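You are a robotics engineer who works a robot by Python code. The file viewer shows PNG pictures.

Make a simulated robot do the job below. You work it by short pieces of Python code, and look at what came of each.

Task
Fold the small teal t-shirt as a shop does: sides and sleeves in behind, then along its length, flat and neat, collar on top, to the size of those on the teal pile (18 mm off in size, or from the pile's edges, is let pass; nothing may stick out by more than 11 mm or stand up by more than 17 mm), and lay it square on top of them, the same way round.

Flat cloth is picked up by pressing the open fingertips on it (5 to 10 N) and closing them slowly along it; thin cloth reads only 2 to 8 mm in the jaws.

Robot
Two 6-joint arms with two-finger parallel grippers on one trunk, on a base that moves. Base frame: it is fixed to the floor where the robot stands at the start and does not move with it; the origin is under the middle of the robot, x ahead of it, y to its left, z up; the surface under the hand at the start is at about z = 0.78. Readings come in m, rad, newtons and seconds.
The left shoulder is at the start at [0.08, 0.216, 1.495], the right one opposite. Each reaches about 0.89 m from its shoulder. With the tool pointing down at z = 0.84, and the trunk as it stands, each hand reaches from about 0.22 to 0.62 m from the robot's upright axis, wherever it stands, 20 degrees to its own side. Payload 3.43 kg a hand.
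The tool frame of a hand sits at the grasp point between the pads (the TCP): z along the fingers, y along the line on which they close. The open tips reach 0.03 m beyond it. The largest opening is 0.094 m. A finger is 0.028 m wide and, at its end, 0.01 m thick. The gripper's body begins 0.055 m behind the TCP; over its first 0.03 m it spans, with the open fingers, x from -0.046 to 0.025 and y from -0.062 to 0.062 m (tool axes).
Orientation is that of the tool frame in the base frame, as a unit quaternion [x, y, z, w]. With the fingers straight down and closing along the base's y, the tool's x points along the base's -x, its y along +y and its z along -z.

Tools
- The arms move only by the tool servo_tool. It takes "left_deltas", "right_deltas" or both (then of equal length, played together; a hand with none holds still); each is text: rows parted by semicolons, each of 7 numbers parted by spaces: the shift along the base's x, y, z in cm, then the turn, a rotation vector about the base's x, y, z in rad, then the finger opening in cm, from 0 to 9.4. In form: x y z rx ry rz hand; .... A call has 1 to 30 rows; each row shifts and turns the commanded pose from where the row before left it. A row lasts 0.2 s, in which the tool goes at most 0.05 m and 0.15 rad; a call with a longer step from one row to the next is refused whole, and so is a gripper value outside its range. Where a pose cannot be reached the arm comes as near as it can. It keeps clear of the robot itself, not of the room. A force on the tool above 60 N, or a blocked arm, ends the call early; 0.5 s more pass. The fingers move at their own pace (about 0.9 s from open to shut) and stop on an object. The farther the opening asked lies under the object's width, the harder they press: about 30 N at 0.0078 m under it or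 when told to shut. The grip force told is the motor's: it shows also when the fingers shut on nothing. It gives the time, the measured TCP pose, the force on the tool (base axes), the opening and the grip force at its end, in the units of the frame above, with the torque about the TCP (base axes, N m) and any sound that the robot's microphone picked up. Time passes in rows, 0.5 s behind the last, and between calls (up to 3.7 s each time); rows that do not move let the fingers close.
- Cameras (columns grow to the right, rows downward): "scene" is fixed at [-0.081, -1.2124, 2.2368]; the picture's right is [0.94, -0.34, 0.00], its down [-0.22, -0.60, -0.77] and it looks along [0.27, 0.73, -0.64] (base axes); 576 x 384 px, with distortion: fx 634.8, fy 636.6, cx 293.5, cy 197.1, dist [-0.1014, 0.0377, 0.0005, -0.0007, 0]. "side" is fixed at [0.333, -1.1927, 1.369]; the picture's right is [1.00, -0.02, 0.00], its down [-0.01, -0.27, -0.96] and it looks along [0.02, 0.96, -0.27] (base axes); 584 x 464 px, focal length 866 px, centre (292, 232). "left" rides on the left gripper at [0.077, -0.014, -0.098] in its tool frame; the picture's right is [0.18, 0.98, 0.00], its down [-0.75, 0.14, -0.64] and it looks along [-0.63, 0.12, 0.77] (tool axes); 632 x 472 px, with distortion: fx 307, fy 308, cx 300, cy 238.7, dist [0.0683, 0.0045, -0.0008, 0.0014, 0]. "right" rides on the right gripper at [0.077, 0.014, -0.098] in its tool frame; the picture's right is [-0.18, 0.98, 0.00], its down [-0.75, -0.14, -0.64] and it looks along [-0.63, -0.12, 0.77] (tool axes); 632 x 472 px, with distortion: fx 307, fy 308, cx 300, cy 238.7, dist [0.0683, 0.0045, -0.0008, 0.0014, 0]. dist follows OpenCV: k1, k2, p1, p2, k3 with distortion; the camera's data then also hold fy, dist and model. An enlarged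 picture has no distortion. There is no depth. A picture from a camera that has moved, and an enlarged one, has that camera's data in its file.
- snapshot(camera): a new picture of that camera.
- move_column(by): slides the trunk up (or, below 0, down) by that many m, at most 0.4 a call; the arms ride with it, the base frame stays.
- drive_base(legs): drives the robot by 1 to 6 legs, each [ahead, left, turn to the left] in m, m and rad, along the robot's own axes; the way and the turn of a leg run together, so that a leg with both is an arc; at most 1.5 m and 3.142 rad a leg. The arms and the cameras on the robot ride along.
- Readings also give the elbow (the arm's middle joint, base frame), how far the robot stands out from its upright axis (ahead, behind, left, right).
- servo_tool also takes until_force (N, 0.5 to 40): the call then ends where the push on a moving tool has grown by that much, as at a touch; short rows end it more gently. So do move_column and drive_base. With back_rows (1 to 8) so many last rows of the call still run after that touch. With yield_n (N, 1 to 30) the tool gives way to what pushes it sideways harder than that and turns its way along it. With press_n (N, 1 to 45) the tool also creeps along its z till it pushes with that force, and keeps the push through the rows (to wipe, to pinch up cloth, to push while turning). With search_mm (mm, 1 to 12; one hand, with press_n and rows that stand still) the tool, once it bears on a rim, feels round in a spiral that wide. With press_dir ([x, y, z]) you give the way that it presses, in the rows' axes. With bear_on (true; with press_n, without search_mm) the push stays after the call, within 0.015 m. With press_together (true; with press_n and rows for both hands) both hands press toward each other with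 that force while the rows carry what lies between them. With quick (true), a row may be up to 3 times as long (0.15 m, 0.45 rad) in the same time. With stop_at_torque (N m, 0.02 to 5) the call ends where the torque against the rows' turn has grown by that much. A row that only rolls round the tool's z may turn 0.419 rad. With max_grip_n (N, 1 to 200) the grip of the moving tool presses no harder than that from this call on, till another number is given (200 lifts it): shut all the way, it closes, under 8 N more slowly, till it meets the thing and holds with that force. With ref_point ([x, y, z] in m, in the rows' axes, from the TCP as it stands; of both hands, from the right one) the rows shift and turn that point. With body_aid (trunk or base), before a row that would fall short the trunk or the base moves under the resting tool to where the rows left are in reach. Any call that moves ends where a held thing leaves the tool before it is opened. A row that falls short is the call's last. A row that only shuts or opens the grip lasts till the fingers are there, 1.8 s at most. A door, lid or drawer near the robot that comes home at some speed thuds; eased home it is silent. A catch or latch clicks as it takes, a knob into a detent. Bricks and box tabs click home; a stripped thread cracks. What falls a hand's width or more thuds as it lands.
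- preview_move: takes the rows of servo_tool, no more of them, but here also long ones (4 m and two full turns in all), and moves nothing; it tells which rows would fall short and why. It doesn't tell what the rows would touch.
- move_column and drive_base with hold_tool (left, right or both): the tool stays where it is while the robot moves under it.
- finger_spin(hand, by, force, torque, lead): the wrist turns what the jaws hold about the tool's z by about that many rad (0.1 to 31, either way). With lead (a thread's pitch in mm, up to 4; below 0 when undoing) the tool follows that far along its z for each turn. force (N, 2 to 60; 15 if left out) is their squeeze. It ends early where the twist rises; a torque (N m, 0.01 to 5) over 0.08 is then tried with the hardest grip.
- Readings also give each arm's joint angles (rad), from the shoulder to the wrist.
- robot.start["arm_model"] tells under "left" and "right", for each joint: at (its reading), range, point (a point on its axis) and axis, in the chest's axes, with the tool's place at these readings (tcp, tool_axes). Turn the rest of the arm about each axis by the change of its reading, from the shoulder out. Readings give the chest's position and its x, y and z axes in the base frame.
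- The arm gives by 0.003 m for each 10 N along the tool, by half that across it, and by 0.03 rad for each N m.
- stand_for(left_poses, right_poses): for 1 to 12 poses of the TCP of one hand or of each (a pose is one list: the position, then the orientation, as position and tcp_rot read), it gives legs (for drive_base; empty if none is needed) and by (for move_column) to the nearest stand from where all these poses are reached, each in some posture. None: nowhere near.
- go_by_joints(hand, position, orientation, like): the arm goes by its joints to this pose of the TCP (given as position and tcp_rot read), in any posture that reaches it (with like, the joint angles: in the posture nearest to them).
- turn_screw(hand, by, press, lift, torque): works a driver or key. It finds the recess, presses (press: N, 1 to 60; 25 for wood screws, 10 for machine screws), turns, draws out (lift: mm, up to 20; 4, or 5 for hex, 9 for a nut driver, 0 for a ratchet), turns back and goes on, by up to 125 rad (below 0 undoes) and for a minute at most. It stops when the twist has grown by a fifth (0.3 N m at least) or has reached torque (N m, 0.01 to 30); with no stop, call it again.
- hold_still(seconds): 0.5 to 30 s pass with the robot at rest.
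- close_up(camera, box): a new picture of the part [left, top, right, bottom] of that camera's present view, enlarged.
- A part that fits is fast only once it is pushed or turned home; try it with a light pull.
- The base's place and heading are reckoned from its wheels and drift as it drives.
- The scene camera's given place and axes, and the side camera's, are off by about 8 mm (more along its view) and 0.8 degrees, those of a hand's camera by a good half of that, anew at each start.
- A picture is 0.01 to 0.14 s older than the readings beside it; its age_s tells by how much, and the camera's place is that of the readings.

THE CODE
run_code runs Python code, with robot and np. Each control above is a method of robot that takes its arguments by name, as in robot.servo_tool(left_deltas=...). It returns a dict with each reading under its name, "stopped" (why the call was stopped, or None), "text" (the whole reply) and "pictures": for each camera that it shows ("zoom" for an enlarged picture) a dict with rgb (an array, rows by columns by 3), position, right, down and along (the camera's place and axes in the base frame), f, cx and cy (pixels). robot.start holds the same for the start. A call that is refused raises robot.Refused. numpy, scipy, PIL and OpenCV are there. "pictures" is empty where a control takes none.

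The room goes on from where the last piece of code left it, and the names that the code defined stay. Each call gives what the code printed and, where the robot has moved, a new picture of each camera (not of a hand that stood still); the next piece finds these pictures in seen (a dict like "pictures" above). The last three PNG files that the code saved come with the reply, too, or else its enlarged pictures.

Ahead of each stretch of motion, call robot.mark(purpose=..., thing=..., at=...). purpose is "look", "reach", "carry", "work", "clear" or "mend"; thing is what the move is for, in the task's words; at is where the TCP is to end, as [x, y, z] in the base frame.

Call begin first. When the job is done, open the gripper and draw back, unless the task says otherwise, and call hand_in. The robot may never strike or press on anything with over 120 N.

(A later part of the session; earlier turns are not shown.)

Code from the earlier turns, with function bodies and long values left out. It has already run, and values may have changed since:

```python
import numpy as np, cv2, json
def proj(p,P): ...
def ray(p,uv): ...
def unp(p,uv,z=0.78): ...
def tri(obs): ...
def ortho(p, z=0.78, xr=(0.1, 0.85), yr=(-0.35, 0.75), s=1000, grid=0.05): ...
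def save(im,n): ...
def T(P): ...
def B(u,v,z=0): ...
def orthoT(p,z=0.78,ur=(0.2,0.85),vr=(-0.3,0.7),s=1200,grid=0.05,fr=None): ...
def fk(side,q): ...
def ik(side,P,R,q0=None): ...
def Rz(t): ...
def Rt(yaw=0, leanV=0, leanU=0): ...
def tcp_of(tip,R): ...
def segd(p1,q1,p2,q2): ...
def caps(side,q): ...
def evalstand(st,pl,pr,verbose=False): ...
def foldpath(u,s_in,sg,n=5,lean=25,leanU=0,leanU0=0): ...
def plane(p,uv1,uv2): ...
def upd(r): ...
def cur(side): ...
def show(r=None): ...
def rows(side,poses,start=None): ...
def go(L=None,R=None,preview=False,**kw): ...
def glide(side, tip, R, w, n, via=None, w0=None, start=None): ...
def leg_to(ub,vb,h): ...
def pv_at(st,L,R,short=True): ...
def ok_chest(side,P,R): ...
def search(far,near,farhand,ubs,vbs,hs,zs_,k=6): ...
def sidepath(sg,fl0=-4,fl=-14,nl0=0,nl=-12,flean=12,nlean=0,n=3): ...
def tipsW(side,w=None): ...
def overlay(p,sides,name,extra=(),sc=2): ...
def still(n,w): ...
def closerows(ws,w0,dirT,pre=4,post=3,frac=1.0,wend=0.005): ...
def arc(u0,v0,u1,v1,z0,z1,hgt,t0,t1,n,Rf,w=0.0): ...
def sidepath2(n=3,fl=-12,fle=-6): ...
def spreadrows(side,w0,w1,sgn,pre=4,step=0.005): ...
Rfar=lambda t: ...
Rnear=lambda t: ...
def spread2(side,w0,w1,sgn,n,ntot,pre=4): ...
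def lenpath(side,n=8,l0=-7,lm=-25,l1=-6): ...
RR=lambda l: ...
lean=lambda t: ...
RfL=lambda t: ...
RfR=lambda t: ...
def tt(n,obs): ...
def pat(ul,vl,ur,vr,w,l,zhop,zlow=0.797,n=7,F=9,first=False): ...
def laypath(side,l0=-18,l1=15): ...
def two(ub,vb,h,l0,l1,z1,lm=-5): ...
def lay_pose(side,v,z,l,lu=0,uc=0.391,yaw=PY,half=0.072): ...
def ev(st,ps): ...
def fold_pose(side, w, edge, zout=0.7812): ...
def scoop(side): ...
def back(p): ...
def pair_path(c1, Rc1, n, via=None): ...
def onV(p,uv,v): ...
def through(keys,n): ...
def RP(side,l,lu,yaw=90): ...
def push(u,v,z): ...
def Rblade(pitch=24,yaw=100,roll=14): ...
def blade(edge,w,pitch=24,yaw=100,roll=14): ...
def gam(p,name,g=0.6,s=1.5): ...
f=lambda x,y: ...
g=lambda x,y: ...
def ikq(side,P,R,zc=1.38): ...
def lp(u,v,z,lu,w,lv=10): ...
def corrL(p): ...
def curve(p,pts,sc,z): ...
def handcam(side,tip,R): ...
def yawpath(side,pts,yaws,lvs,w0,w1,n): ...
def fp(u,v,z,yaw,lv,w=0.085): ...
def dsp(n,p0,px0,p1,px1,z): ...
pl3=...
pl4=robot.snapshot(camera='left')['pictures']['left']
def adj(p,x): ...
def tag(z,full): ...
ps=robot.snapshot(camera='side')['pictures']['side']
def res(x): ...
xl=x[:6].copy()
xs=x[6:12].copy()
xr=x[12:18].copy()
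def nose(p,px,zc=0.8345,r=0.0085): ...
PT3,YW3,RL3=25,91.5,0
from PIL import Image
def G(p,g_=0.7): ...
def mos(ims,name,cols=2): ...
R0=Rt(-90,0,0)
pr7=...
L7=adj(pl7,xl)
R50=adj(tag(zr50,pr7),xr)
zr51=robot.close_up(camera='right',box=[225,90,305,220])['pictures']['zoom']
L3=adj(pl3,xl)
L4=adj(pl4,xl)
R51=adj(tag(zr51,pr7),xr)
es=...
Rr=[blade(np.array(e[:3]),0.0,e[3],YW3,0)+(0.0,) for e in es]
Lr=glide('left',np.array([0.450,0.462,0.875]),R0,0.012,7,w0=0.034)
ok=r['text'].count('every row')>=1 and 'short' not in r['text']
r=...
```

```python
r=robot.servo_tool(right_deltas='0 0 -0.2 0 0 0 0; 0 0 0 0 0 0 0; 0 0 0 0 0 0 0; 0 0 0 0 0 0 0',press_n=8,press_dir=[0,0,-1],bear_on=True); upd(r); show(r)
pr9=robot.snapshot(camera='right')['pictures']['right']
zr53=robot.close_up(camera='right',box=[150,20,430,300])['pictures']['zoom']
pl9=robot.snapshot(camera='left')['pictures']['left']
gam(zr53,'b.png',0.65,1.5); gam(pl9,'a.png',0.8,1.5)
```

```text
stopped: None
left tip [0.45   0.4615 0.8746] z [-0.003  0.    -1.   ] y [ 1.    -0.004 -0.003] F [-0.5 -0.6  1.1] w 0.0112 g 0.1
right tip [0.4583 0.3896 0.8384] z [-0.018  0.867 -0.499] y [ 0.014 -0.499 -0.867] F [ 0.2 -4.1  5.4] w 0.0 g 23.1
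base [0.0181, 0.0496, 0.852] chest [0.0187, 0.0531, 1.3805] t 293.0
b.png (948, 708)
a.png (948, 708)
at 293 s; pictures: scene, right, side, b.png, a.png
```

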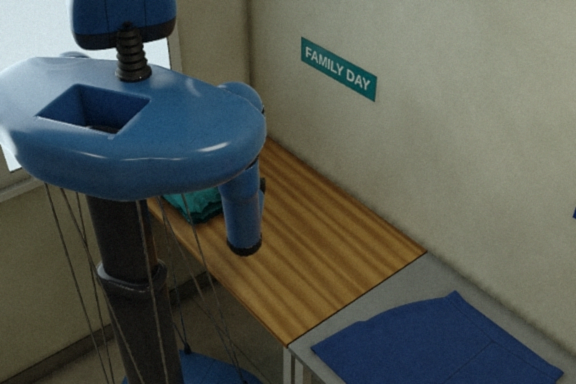

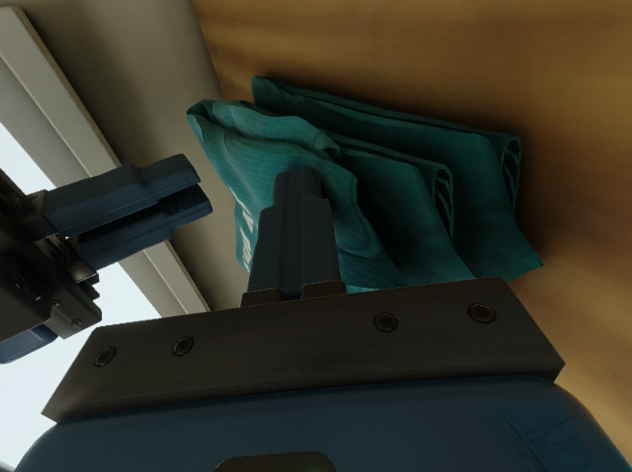

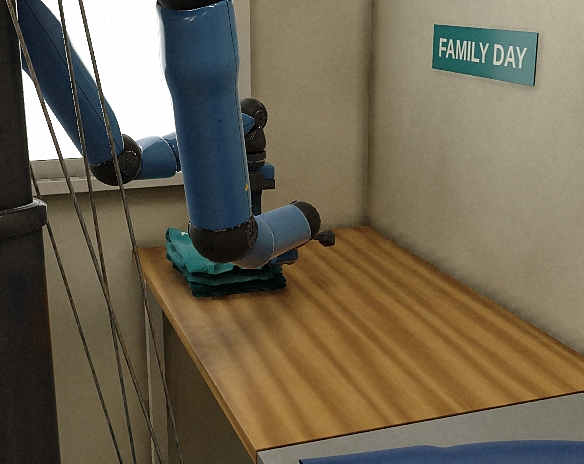

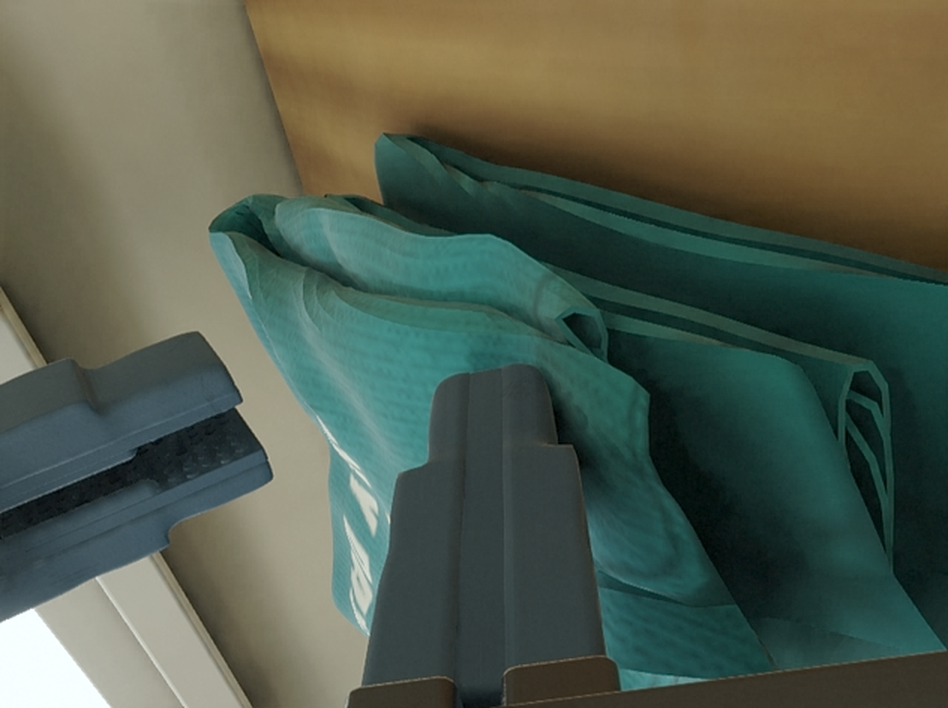

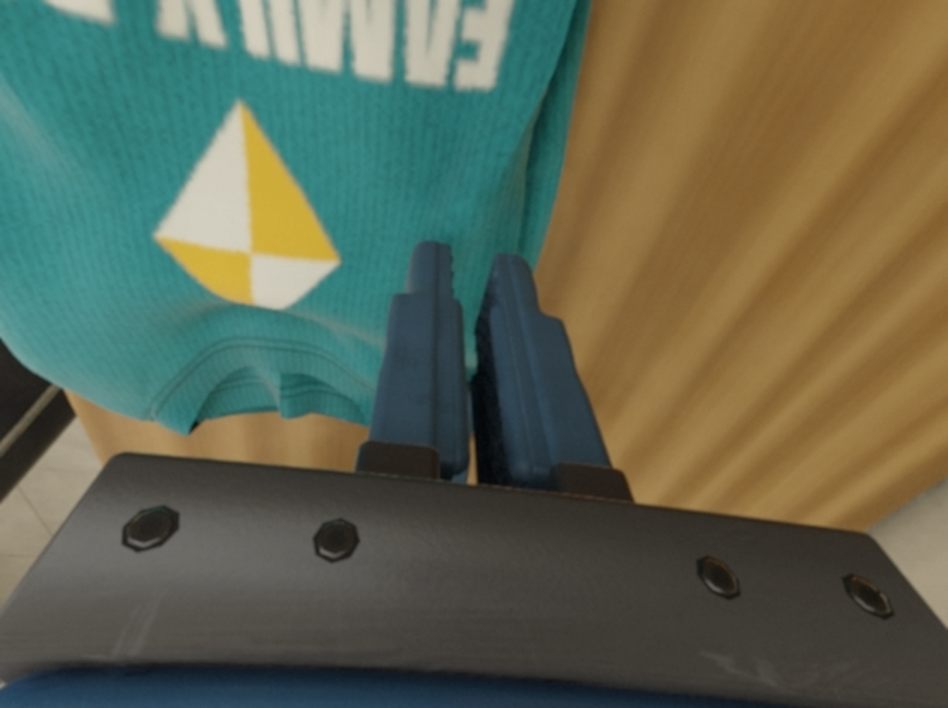

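```python
L9=adj(pl9,xl); R53=adj(tag(zr53,pr9),xr)
for n,uv,z in [('top edge',(575,10),0.85),('top edge',(545,90),0.848),('top edge',(520,140),0.848),('top edge2',(525,200),0.845),('bot edge',(590,10),0.83),('bot edge',(565,150),0.83),('bot edge',(540,255),0.83),('near tip',(190,433),0.829),('arch',(283,417),0.838),('front neck',(262,372),0.836)]:
    print(n,np.round(T(unp(L9,f(*uv),z)),4))
tt('pile far sh',[(R53,f(800,365)),(R50,f(628,145))])
tt('pile hem corner',[(R53,f(865,360)),(R50,f(672,147))])
tt('low pile fold corner',[(R53,f(385,133)),(R50,f(424,68))])
tt('far fold corner top',[(R53,f(210,231)),(R50,f(292,143))])
tt('hem far',[(R53,f(600,315)),(R50,f(522,137))])
print('far sh',np.round(T(unp(R53,f(649,396),0.834)),4),np.round(T(unp(R53,f(649,396),0.838)),4))
```

```text
top edge [0.468  0.5272 0.85  ]
top edge [0.4665 0.5099 0.848 ]
top edge [0.4632 0.4967 0.848 ]
top edge2 [0.4704 0.4789 0.845 ]
bot edge [0.4766 0.5272 0.83  ]
bot edge [0.4823 0.4919 0.83  ]
bot edge [0.4857 0.4538 0.83  ]
near tip [0.333  0.3202 0.829 ]
arch [0.3842 0.351  0.838 ]
front neck [0.3758 0.3778 0.836 ]
pile far sh [0.4819 0.34   0.8157] [0.0002 0.0002]
pile hem corner [0.479  0.338  0.8051] [0.0002 0.0002]
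low pile fold corner [0.4803 0.5443 0.7896] [0.0003 0.0003]
far fold corner top [0.464  0.5654 0.8519] [0.0003 0.0003]
hem far [0.4828 0.3731 0.8262] [0.0004 0.0004]
far sh [0.4808 0.3503 0.834 ] [0.4849 0.3448 0.838 ]
at 293 s; pictures: none, as the robot has not moved
```

```python
robot.mark(purpose='mend',thing='small teal t-shirt',at=list(B(0.454,0.552,0.868)))
pts=[(0.447,0.452,0.864),(0.445,0.447,0.852),(0.445,0.447,0.843),(0.446,0.453,0.8395),(0.448,0.466,0.839),(0.450,0.481,0.8385),(0.452,0.497,0.8385),(0.453,0.513,0.838),(0.454,0.528,0.838),(0.454,0.541,0.8375),(0.454,0.549,0.837),(0.454,0.552,0.836)]
Lr=[(tcp_of(np.array(p),R0),R0,0.0112) for p in pts]
r=go(Lr,None); show(r)
pr10=robot.snapshot(camera='right')['pictures']['right']
zr54=robot.close_up(camera='right',box=[150,20,430,300])['pictures']['zoom']
pl10=robot.snapshot(camera='left')['pictures']['left']
zs13=robot.close_up(camera='side',box=[155,210,305,310])['pictures']['zoom']
gam(zr54,'b.png',0.65,1.5); gam(pl10,'a.png',0.8,1.5); gam(zs13,'c.png',0.7,1.5)
```

```text
stopped: None
left tip [0.4542 0.552  0.8363] z [-0.003  0.    -1.   ] y [ 1.     0.006 -0.003] F [-0.  -0.9  2.1] w 0.0112 g 0.1
right tip [0.4582 0.3895 0.8383] z [-0.015  0.869 -0.494] y [ 0.015 -0.494 -0.87 ] F [ 0.8 -2.5  7.3] w 0.0 g 24.2
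base [0.0181, 0.0496, 0.852] chest [0.0184, 0.0527, 1.3805] t 296.4
stopped: None
left tip [0.4542 0.552  0.8363] z [-0.003  0.    -1.   ] y [ 1.     0.006 -0.003] F [-0.  -0.9  2.1] w 0.0112 g 0.1
right tip [0.4582 0.3895 0.8383] z [-0.015  0.869 -0.494] y [ 0.015 -0.494 -0.87 ] F [ 0.8 -2.5  7.3] w 0.0 g 24.2
base [0.0181, 0.0496, 0.852] chest [0.0184, 0.0527, 1.3805] t 296.4
b.png (948, 708)
a.png (948, 708)
c.png (876, 696)
at 296 s; pictures: scene, left, side, b.png, a.png, c.png
```

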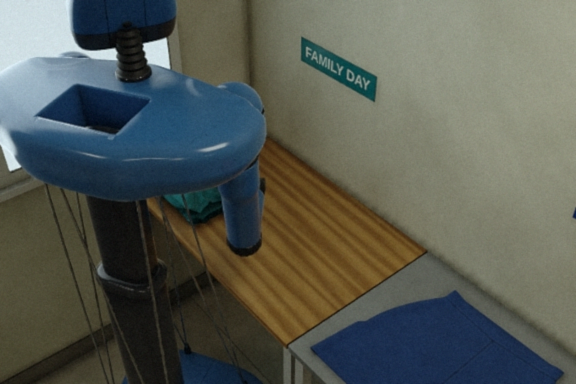

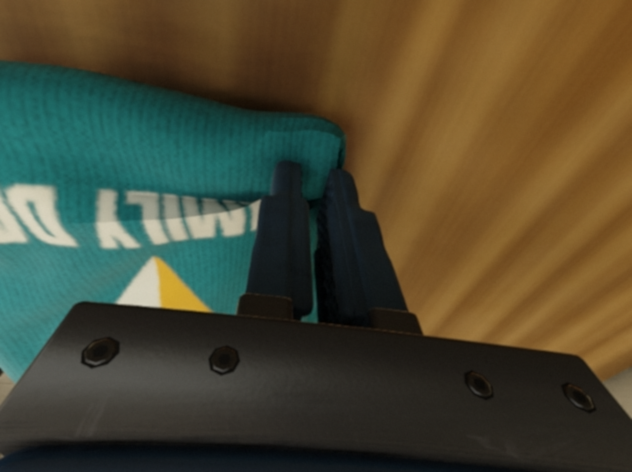

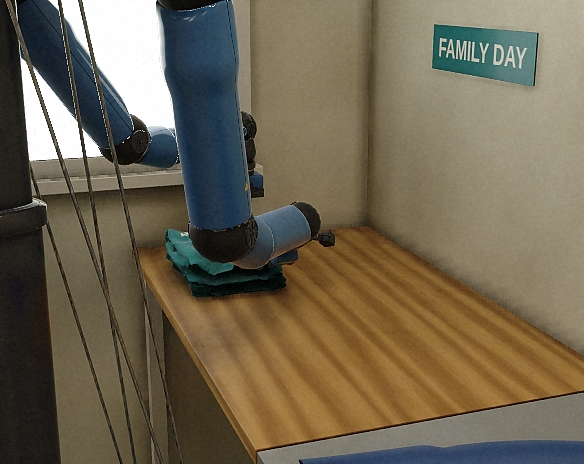

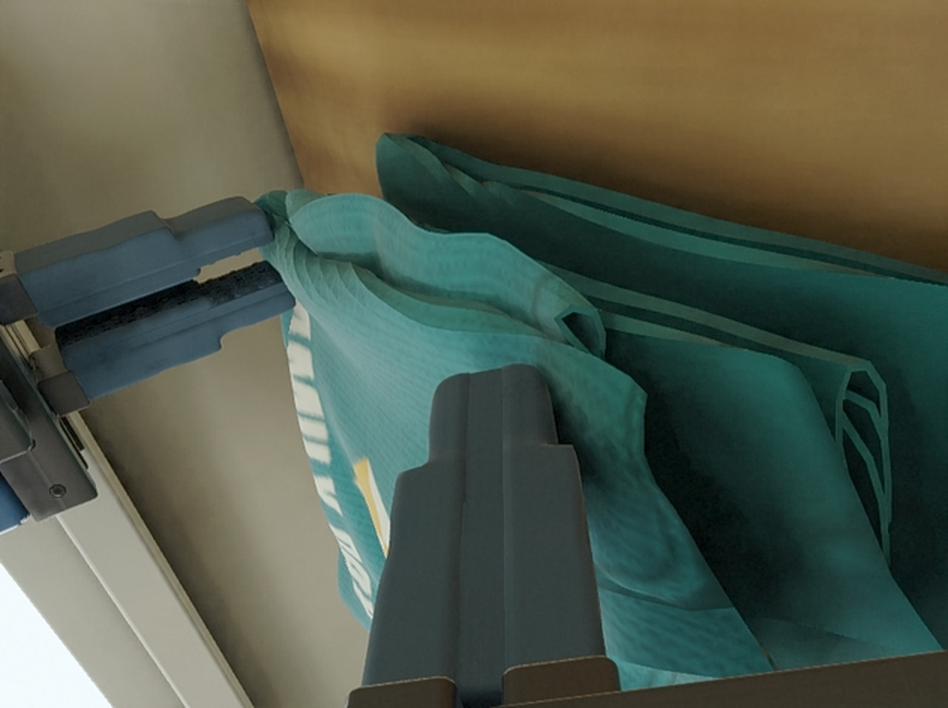

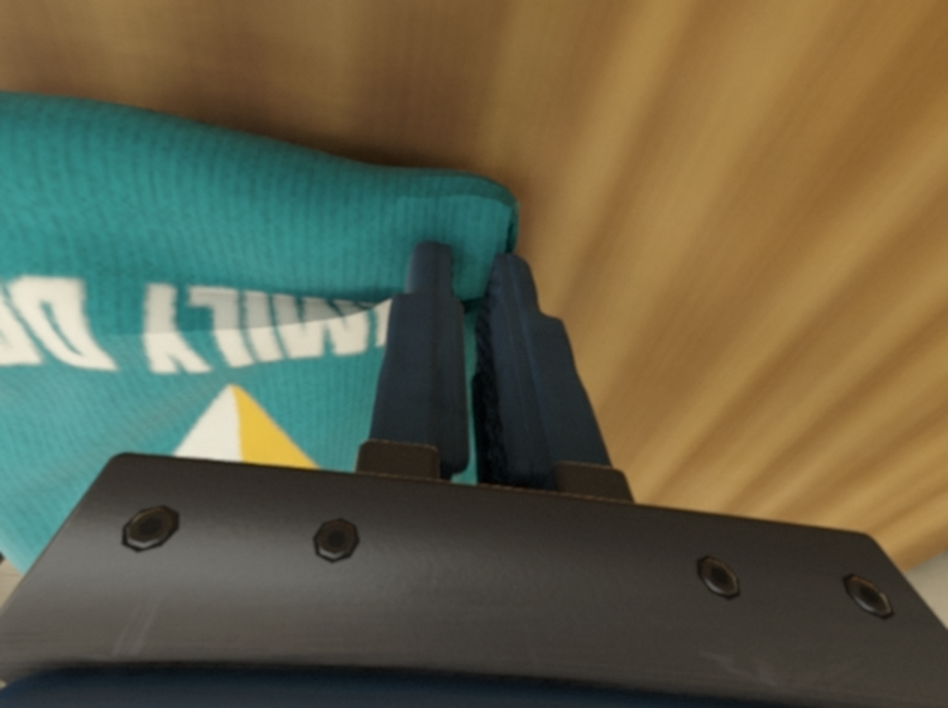

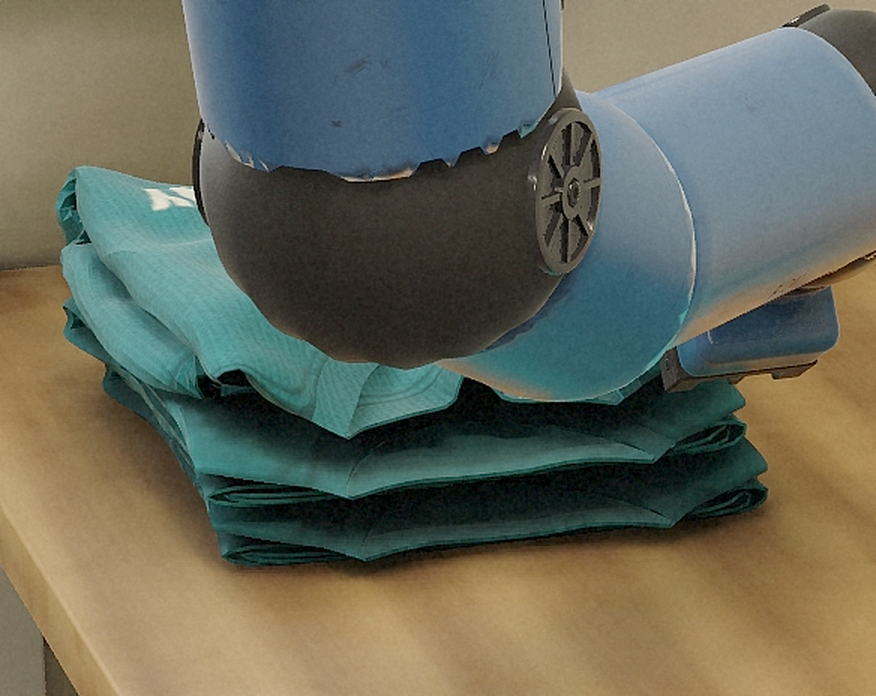

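```python
zl=robot.close_up(camera='left',box=[120,90,380,280])['pictures']['zoom']; gam(zl,'a.png',0.6,1.7)
zr=robot.close_up(camera='right',box=[180,90,300,220])['pictures']['zoom']
G(zr,0.6).rotate(-90,expand=True).resize((850,1138),Image.LANCZOS).save('b.png')
```

```text
a.png (1074, 802)
at 296 s; pictures: a.png, b.png
```

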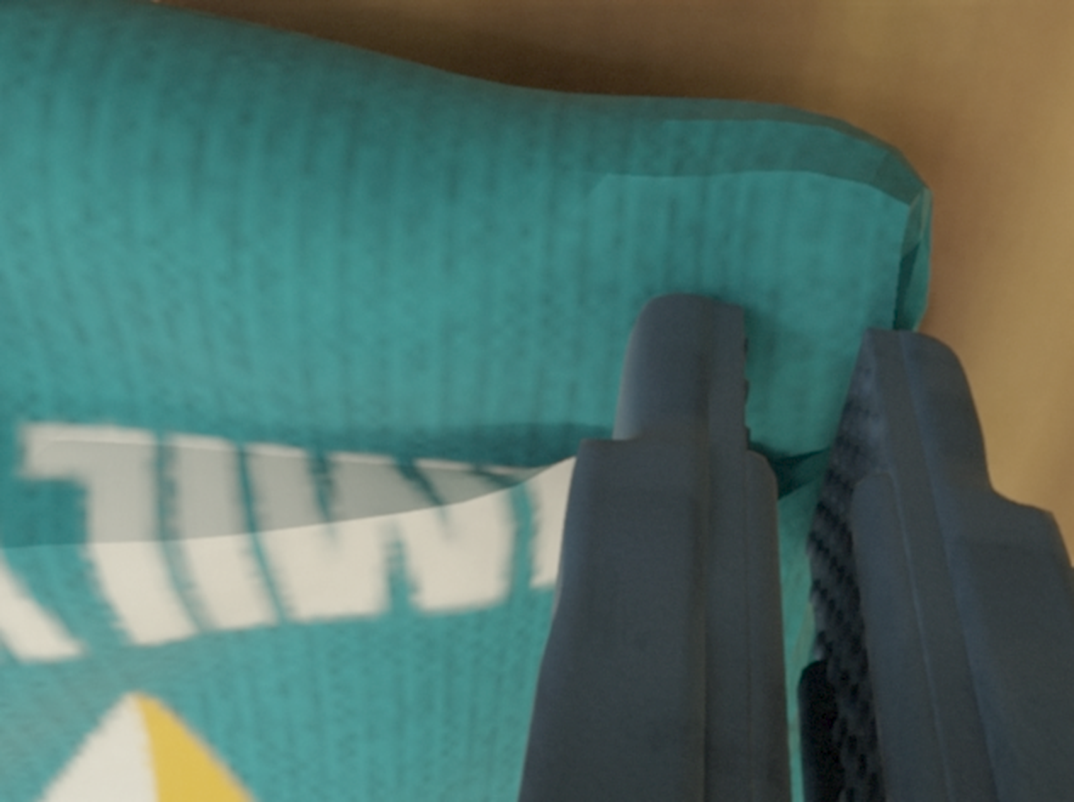

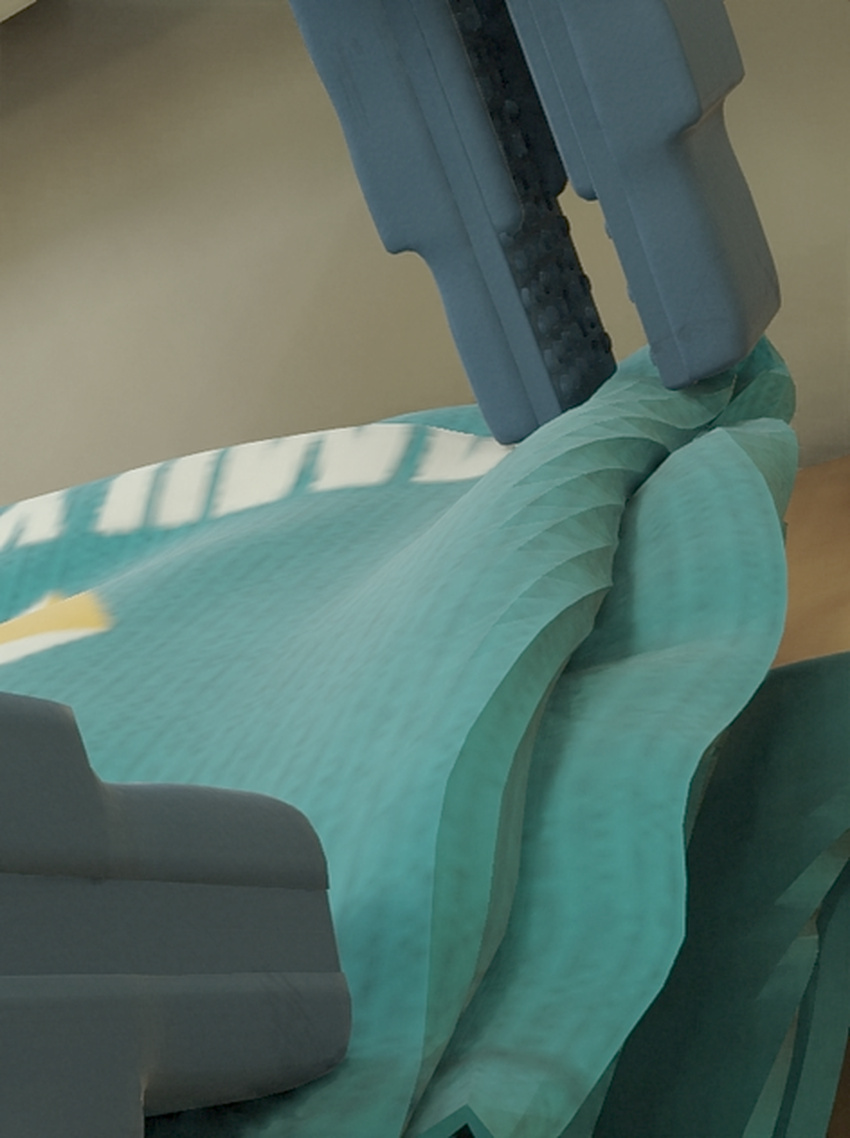

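```python
L10=adj(pl10,xl)
for n,uv,z in [('corner',(500,185),0.83),('nose',(400,167),0.83),('nose',(200,122),0.832),('nose',(20,92),0.835),('pleat',(370,305),0.84),('pleat',(200,333),0.845),('dia tip',(232,383),0.843),('L foot',(190,287),0.84)]:
    print(n,np.round(T(unp(L10,f(*uv),z)),4))
pts=[(0.454,0.556,0.8355),(0.454,0.561,0.835),(0.454,0.566,0.8345),(0.454,0.570,0.834)]
Lr=[(tcp_of(np.array(p),R0),R0,0.0112) for p in pts]
r=go(Lr,None); show(r)
pl11=robot.snapshot(camera='left')['pictures']['left']
zl=robot.close_up(camera='left',box=[120,90,380,280])['pictures']['zoom']; gam(zl,'a.png',0.6,1.7)
zr=robot.close_up(camera='right',box=[180,90,300,220])['pictures']['zoom']
G(zr,0.6).rotate(-90,expand=True).resize((850,1138),Image.LANCZOS).save('b.png')
```

```text
corner [0.4612 0.5806 0.83  ]
nose [0.4339 0.5803 0.83  ]
nose [0.3855 0.5817 0.832 ]
nose [0.3501 0.5802 0.835 ]
pleat [0.4299 0.5423 0.84  ]
pleat [0.3815 0.5263 0.845 ]
dia tip [0.3874 0.5049 0.843 ]
L foot [0.3788 0.5388 0.84  ]
stopped: None
left tip [0.4539 0.5701 0.8333] z [-0.003 -0.002 -1.   ] y [ 1.    -0.004 -0.003] F [-0.2  0.1  0.7] w 0.0112 g 0.1
right tip [0.4582 0.3894 0.8381] z [-0.015  0.868 -0.496] y [ 0.015 -0.496 -0.868] F [ 0.7 -2.9  7.5] w 0.0 g 23.2
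base [0.0181, 0.0496, 0.852] chest [0.0184, 0.0529, 1.3804] t 297.5
stopped: None
left tip [0.4539 0.5701 0.8333] z [-0.003 -0.002 -1.   ] y [ 1.    -0.004 -0.003] F [-0.2  0.1  0.7] w 0.0112 g 0.1
right tip [0.4582 0.3894 0.8381] z [-0.015  0.868 -0.496] y [ 0.015 -0.496 -0.868] F [ 0.7 -2.9  7.5] w 0.0 g 23.2
base [0.0181, 0.0496, 0.852] chest [0.0184, 0.0529, 1.3804] t 297.5
a.png (1074, 802)
at 298 s; pictures: scene, left, side, a.png, b.png
```

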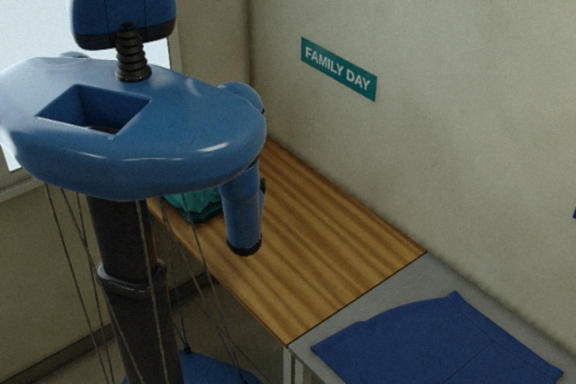

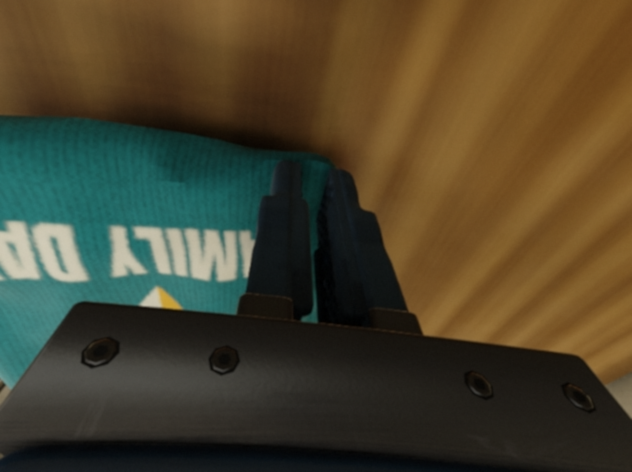

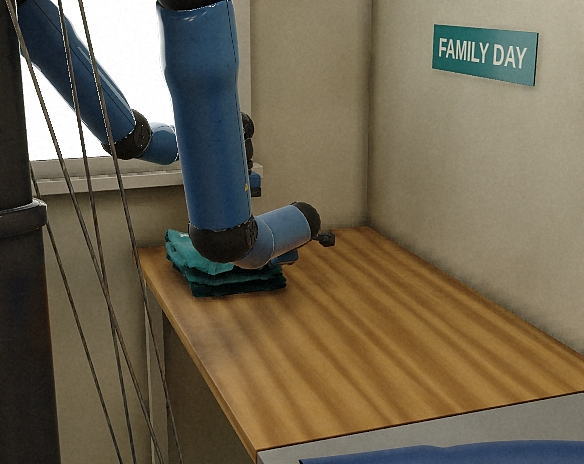

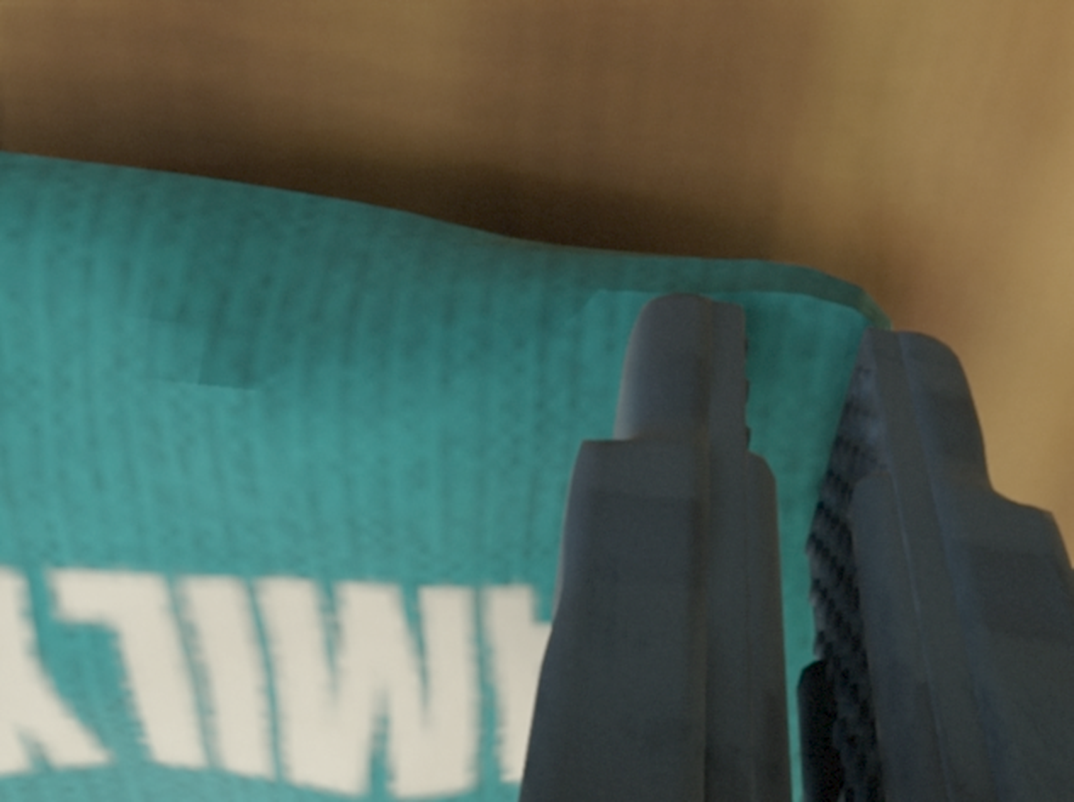

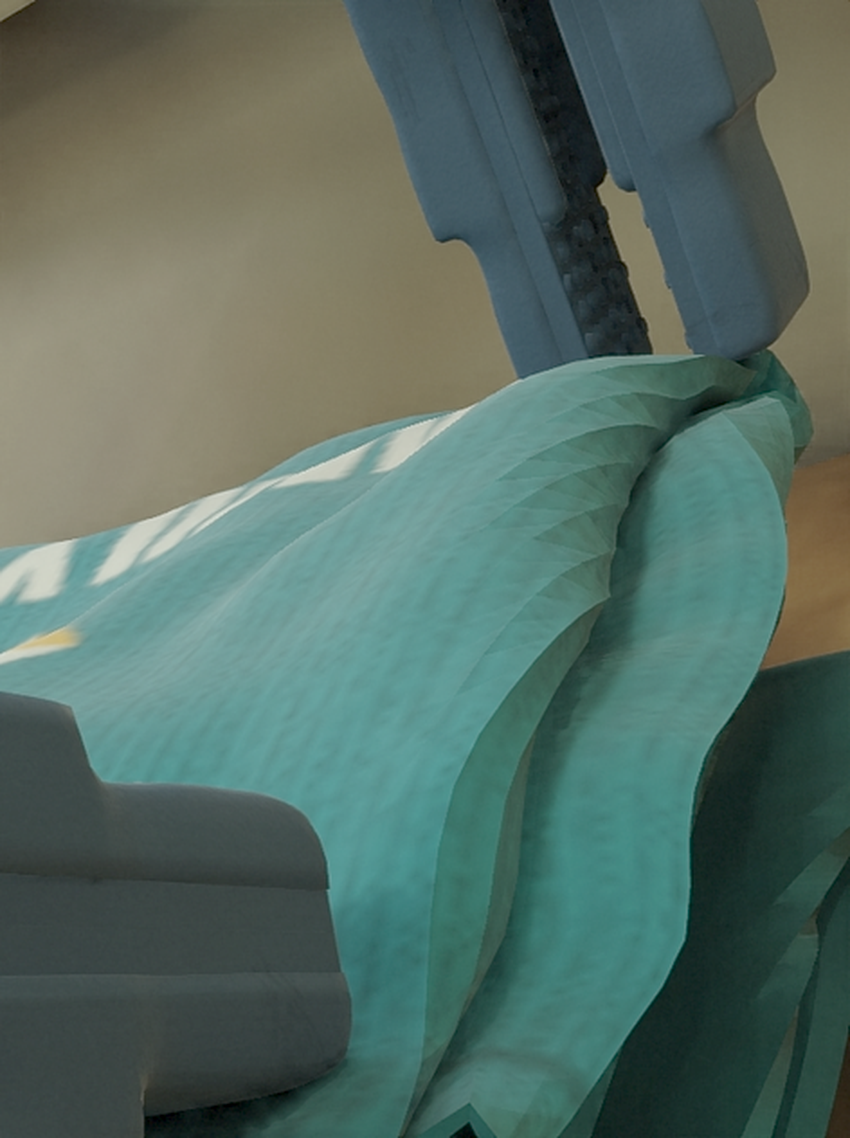

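```python
robot.mark(purpose='mend',thing='small teal t-shirt',at=list(B(0.385,0.525,0.935)))
Lr=[(tcp_of(np.array(p),R0),R0,w) for p,w in [((0.454,0.570,0.841),0.0112),((0.454,0.570,0.856),0.0112),((0.451,0.567,0.875),0.016),((0.438,0.559,0.892),0.022),((0.418,0.546,0.902),0.028),((0.398,0.533,0.905),0.032),((0.385,0.525,0.905),0.034)]]
r=go(Lr,None); show(r)
pl12=robot.snapshot(camera='left')['pictures']['left']
zr55=robot.close_up(camera='right',box=[150,20,430,300])['pictures']['zoom']; pr12=robot.snapshot(camera='right')['pictures']['right']
zs14=robot.close_up(camera='side',box=[155,210,305,310])['pictures']['zoom']
gam(zr55,'b.png',0.65,1.5); gam(pl12,'a.png',0.8,1.5); gam(zs14,'c.png',0.7,1.5)
```

```text
stopped: None
left tip [0.3845 0.525  0.9049] z [ 0.003  0.002 -1.   ] y [ 1.    -0.004  0.003] F [-0.4  0.7  2.1] w 0.0352 g 0.1
right tip [0.4582 0.3895 0.8381] z [-0.015  0.869 -0.494] y [ 0.015 -0.494 -0.87 ] F [ 0.8 -2.5  7.9] w 0.0 g 23.2
base [0.0181, 0.0496, 0.852] chest [0.0183, 0.0527, 1.3805] t 299.8
stopped: None
left tip [0.3845 0.525  0.9049] z [ 0.003  0.002 -1.   ] y [ 1.    -0.004  0.003] F [-0.4  0.7  2.1] w 0.0352 g 0.1
right tip [0.4582 0.3895 0.8381] z [-0.015  0.869 -0.494] y [ 0.015 -0.494 -0.87 ] F [ 0.8 -2.5  7.9] w 0.0 g 23.2
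base [0.0181, 0.0496, 0.852] chest [0.0183, 0.0527, 1.3805] t 299.8
b.png (948, 708)
a.png (948, 708)
c.png (876, 696)
at 300 s; pictures: scene, left, side, b.png, a.png, c.png
```

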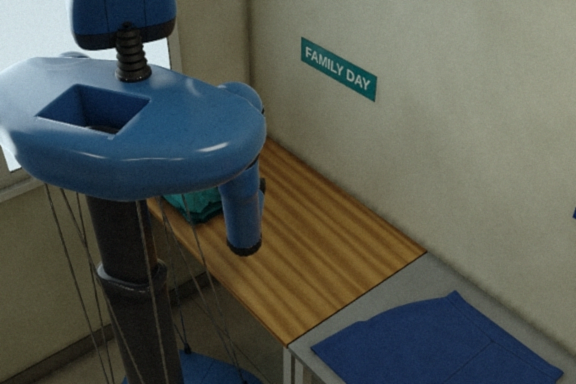

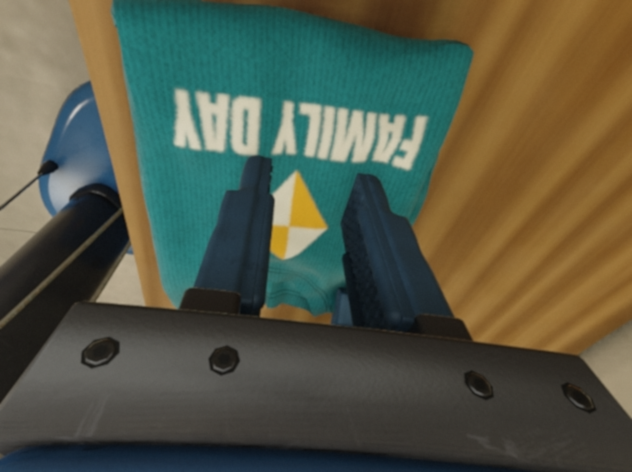

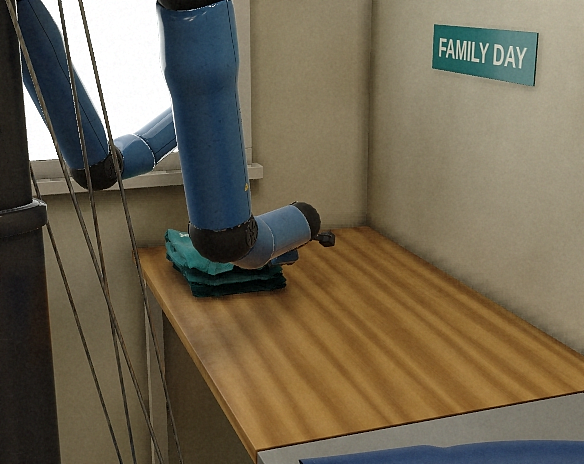

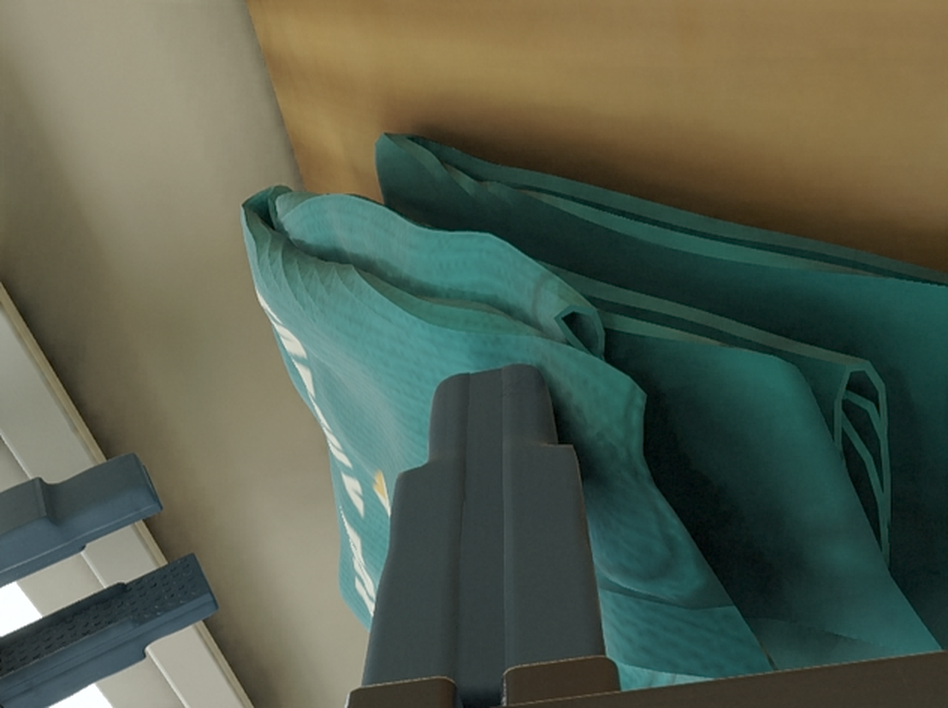

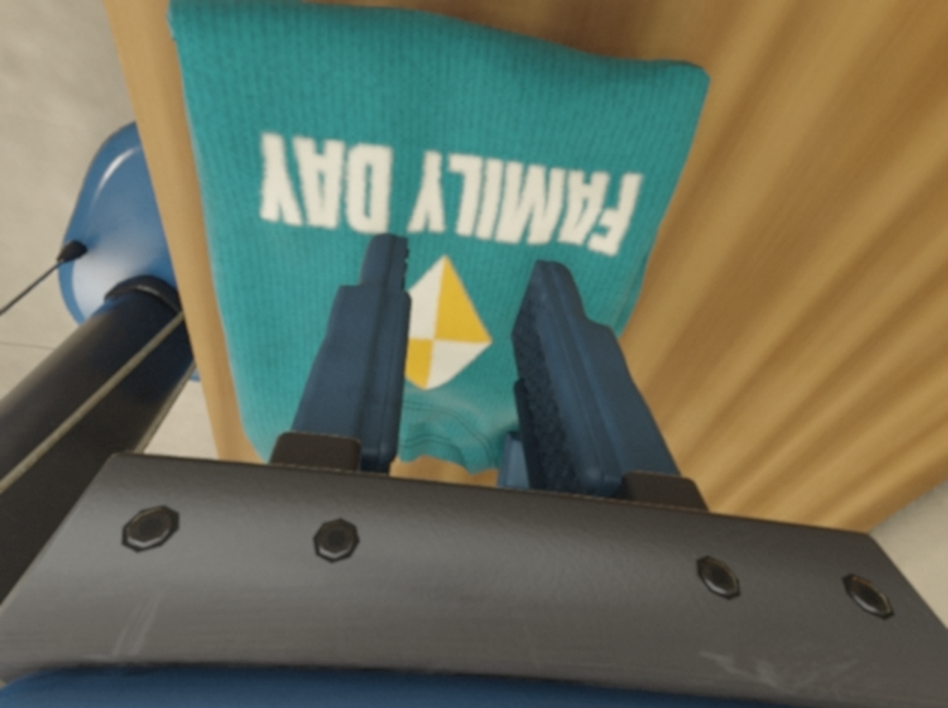

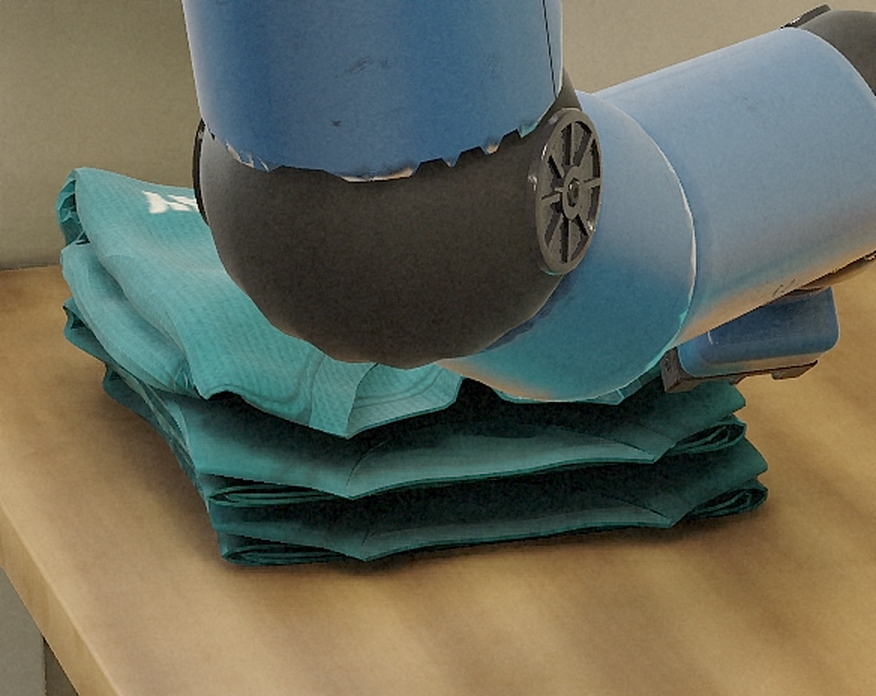

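```python
L12=adj(pl12,xl); R55=adj(tag(zr55,pr12),xr); S14=adj(tag(zs14,ps),xs)
tt('far fold corner top',[(L12,f(706,80)),(R55,f(242,207))])
tt('near fold corner top',[(L12,f(173,15)),(S14,f(77,168))])
tt('Y foot',[(L12,f(262,134)),(S14,f(146,192))])
for n,uv in [('near corner',(175,0)),('centre',(440,15)),('far corner',(700,66)),('q1',(300,1)),('q3',(600,58))]:
    print(n,[np.round(T(unp(L12,f(*uv),z)),4)[:2].tolist() for z in (0.83,0.84,0.85)])
for n,uv in [('dia tip',(445,255)),('dia ctr',(434,339)),('dia right',(493,342)),('Y foot',(262,134)),('D foot',(392,148)),('F foot',(642,173)),('dia top',(425,389)),('front neck',(425,433)),('far tip',(470,472))]:
    print(n,[np.round(T(unp(L12,f(*uv),z)),4)[:2].tolist() for z in (0.829,0.84,0.85)])
for n,uv,z in [('near tip',(347,437),0.829),('pile near tip',(352,498),0.812)]:
    print(n,np.round(T(unp(S14,f(*uv),z)),4))
zl=robot.close_up(camera='left',box=[230,230,370,330])['pictures']['zoom']; gam(zl,'a.png',0.7,1.5)
zc=robot.close_up(camera='scene',box=[150,155,246,230])['pictures']['zoom']; gam(zc,'b.png',0.7,1.5)
```

```text
far fold corner top [0.4643 0.5785 0.837 ] [0.0004 0.0004]
near fold corner top [0.2972 0.5682 0.8589] [0.0006 0.0006]
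Y foot [0.3169 0.541  0.8551] [0.0008 0.0008]
near corner [[0.2854, 0.5678], [0.2897, 0.5692], [0.294, 0.5706]]
centre [[0.3701, 0.5808], [0.3701, 0.5816], [0.3701, 0.5823]]
far corner [[0.463, 0.5813], [0.4583, 0.582], [0.4535, 0.5827]]
q1 [[0.3246, 0.5758], [0.3269, 0.5768], [0.3291, 0.5778]]
q3 [[0.4275, 0.5785], [0.4245, 0.5794], [0.4216, 0.5802]]
dia tip [[0.3864, 0.4953], [0.3854, 0.5009], [0.3846, 0.506]]
dia ctr [[0.3888, 0.4458], [0.3877, 0.4542], [0.3867, 0.4617]]
dia right [[0.4205, 0.4491], [0.4177, 0.4573], [0.4151, 0.4647]]
Y foot [[0.3079, 0.5329], [0.3114, 0.5363], [0.3145, 0.5395]]
D foot [[0.3578, 0.5372], [0.3584, 0.5405], [0.359, 0.5434]]
F foot [[0.4601, 0.5445], [0.4551, 0.5473], [0.4505, 0.5499]]
dia top [[0.3891, 0.4084], [0.3881, 0.4189], [0.3871, 0.4284]]
front neck [[0.3946, 0.3701], [0.3932, 0.3827], [0.3919, 0.3941]]
far tip [[0.4312, 0.3351], [0.4277, 0.3496], [0.4246, 0.3628]]
near tip [0.3351 0.3188 0.829 ]
pile near tip [0.333  0.3061 0.812 ]
a.png (948, 708)
b.png (864, 576)
at 300 s; pictures: a.png, b.png
```

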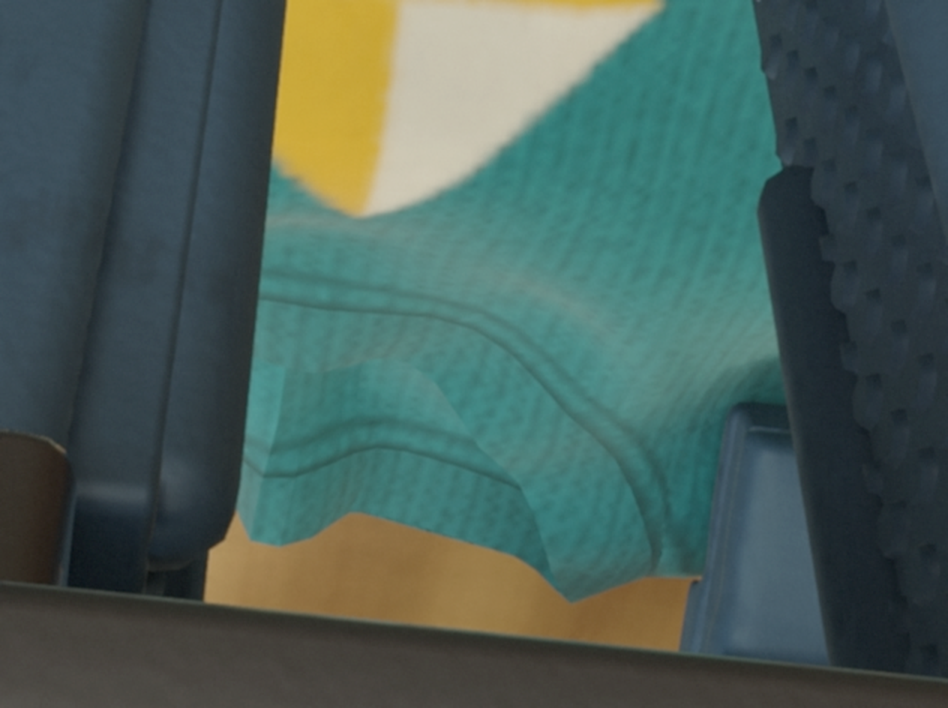

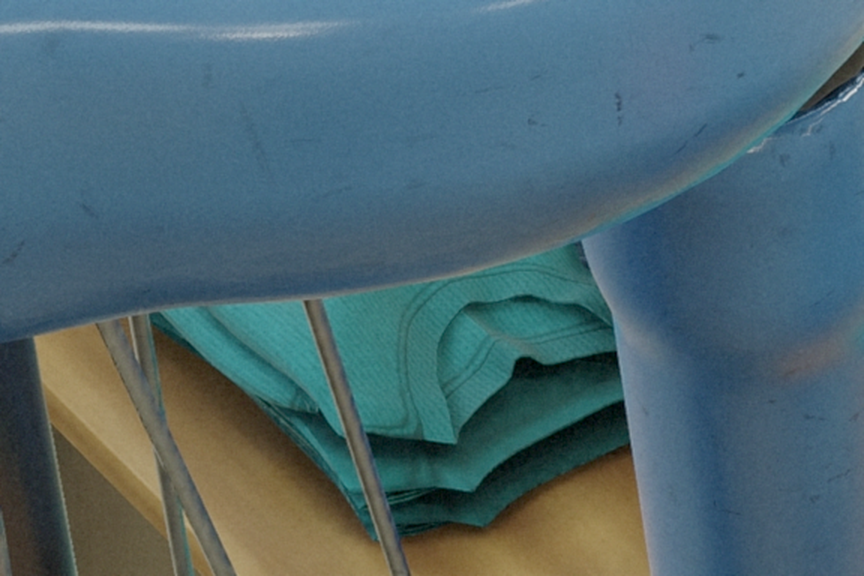

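```python
robot.mark(purpose='mend',thing='small teal t-shirt',at=list(B(0.311,0.36,0.855)))
es=[(0.458,0.3895,0.846,91.5),(0.457,0.388,0.860,91.5),(0.447,0.384,0.873,91.5),(0.423,0.378,0.879,91),(0.392,0.373,0.880,91),(0.360,0.371,0.879,90.5),(0.333,0.371,0.874,90),(0.318,0.373,0.866,90),(0.315,0.375,0.858,90)]
Rr=[blade(np.array(e[:3]),0.0,30,e[3],0)+(0.0,) for e in es]
Lr=glide('left',np.array([0.317,0.548,0.880]),R0,0.011,9,w0=0.035)
r=go(Lr,Rr,preview=True); print(r['text'][:300])
ok=r['text'].count('every row')>=1 and 'short' not in r['text']
if ok:
    r=go(Lr,Rr); 
    pl13=robot.snapshot(camera='left')['pictures']['left']; pr13=robot.snapshot(camera='right')['pictures']['right']
    zr56=robot.close_up(camera='right',box=[150,0,450,300])['pictures']['zoom']
    zc13=robot.close_up(camera='scene',box=[150,155,246,230])['pictures']['zoom']
    G(zr56,0.65).rotate(-90,expand=True).resize((755,1011),Image.LANCZOS).save('b.png'); gam(zc13,'c.png',0.7,1.5); gam(pl13,'a.png',0.8,1.5)
```

```text
every row is in reach
every row is in reach
stopped: None
left tip [0.318  0.548  0.8802] z [ 0.003 -0.    -1.   ] y [1.    0.004 0.003] F [ 0.9 -0.5  0.7] w 0.0112 g 0.1
right tip [0.3148 0.3748 0.8538] z [-0.001  0.86  -0.511] y [-0.002 -0.511 -0.86 ] F [ 2.  -2.3 -0.1] w 0.0 g 23.1
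base [0.0181, 0.0496, 0.852] chest [0.019, 0.0537, 1.3804] t 302.0
c.png (864, 576)
a.png (948, 708)
at 302 s; pictures: scene, right, left, side, b.png, c.png, a.png
```

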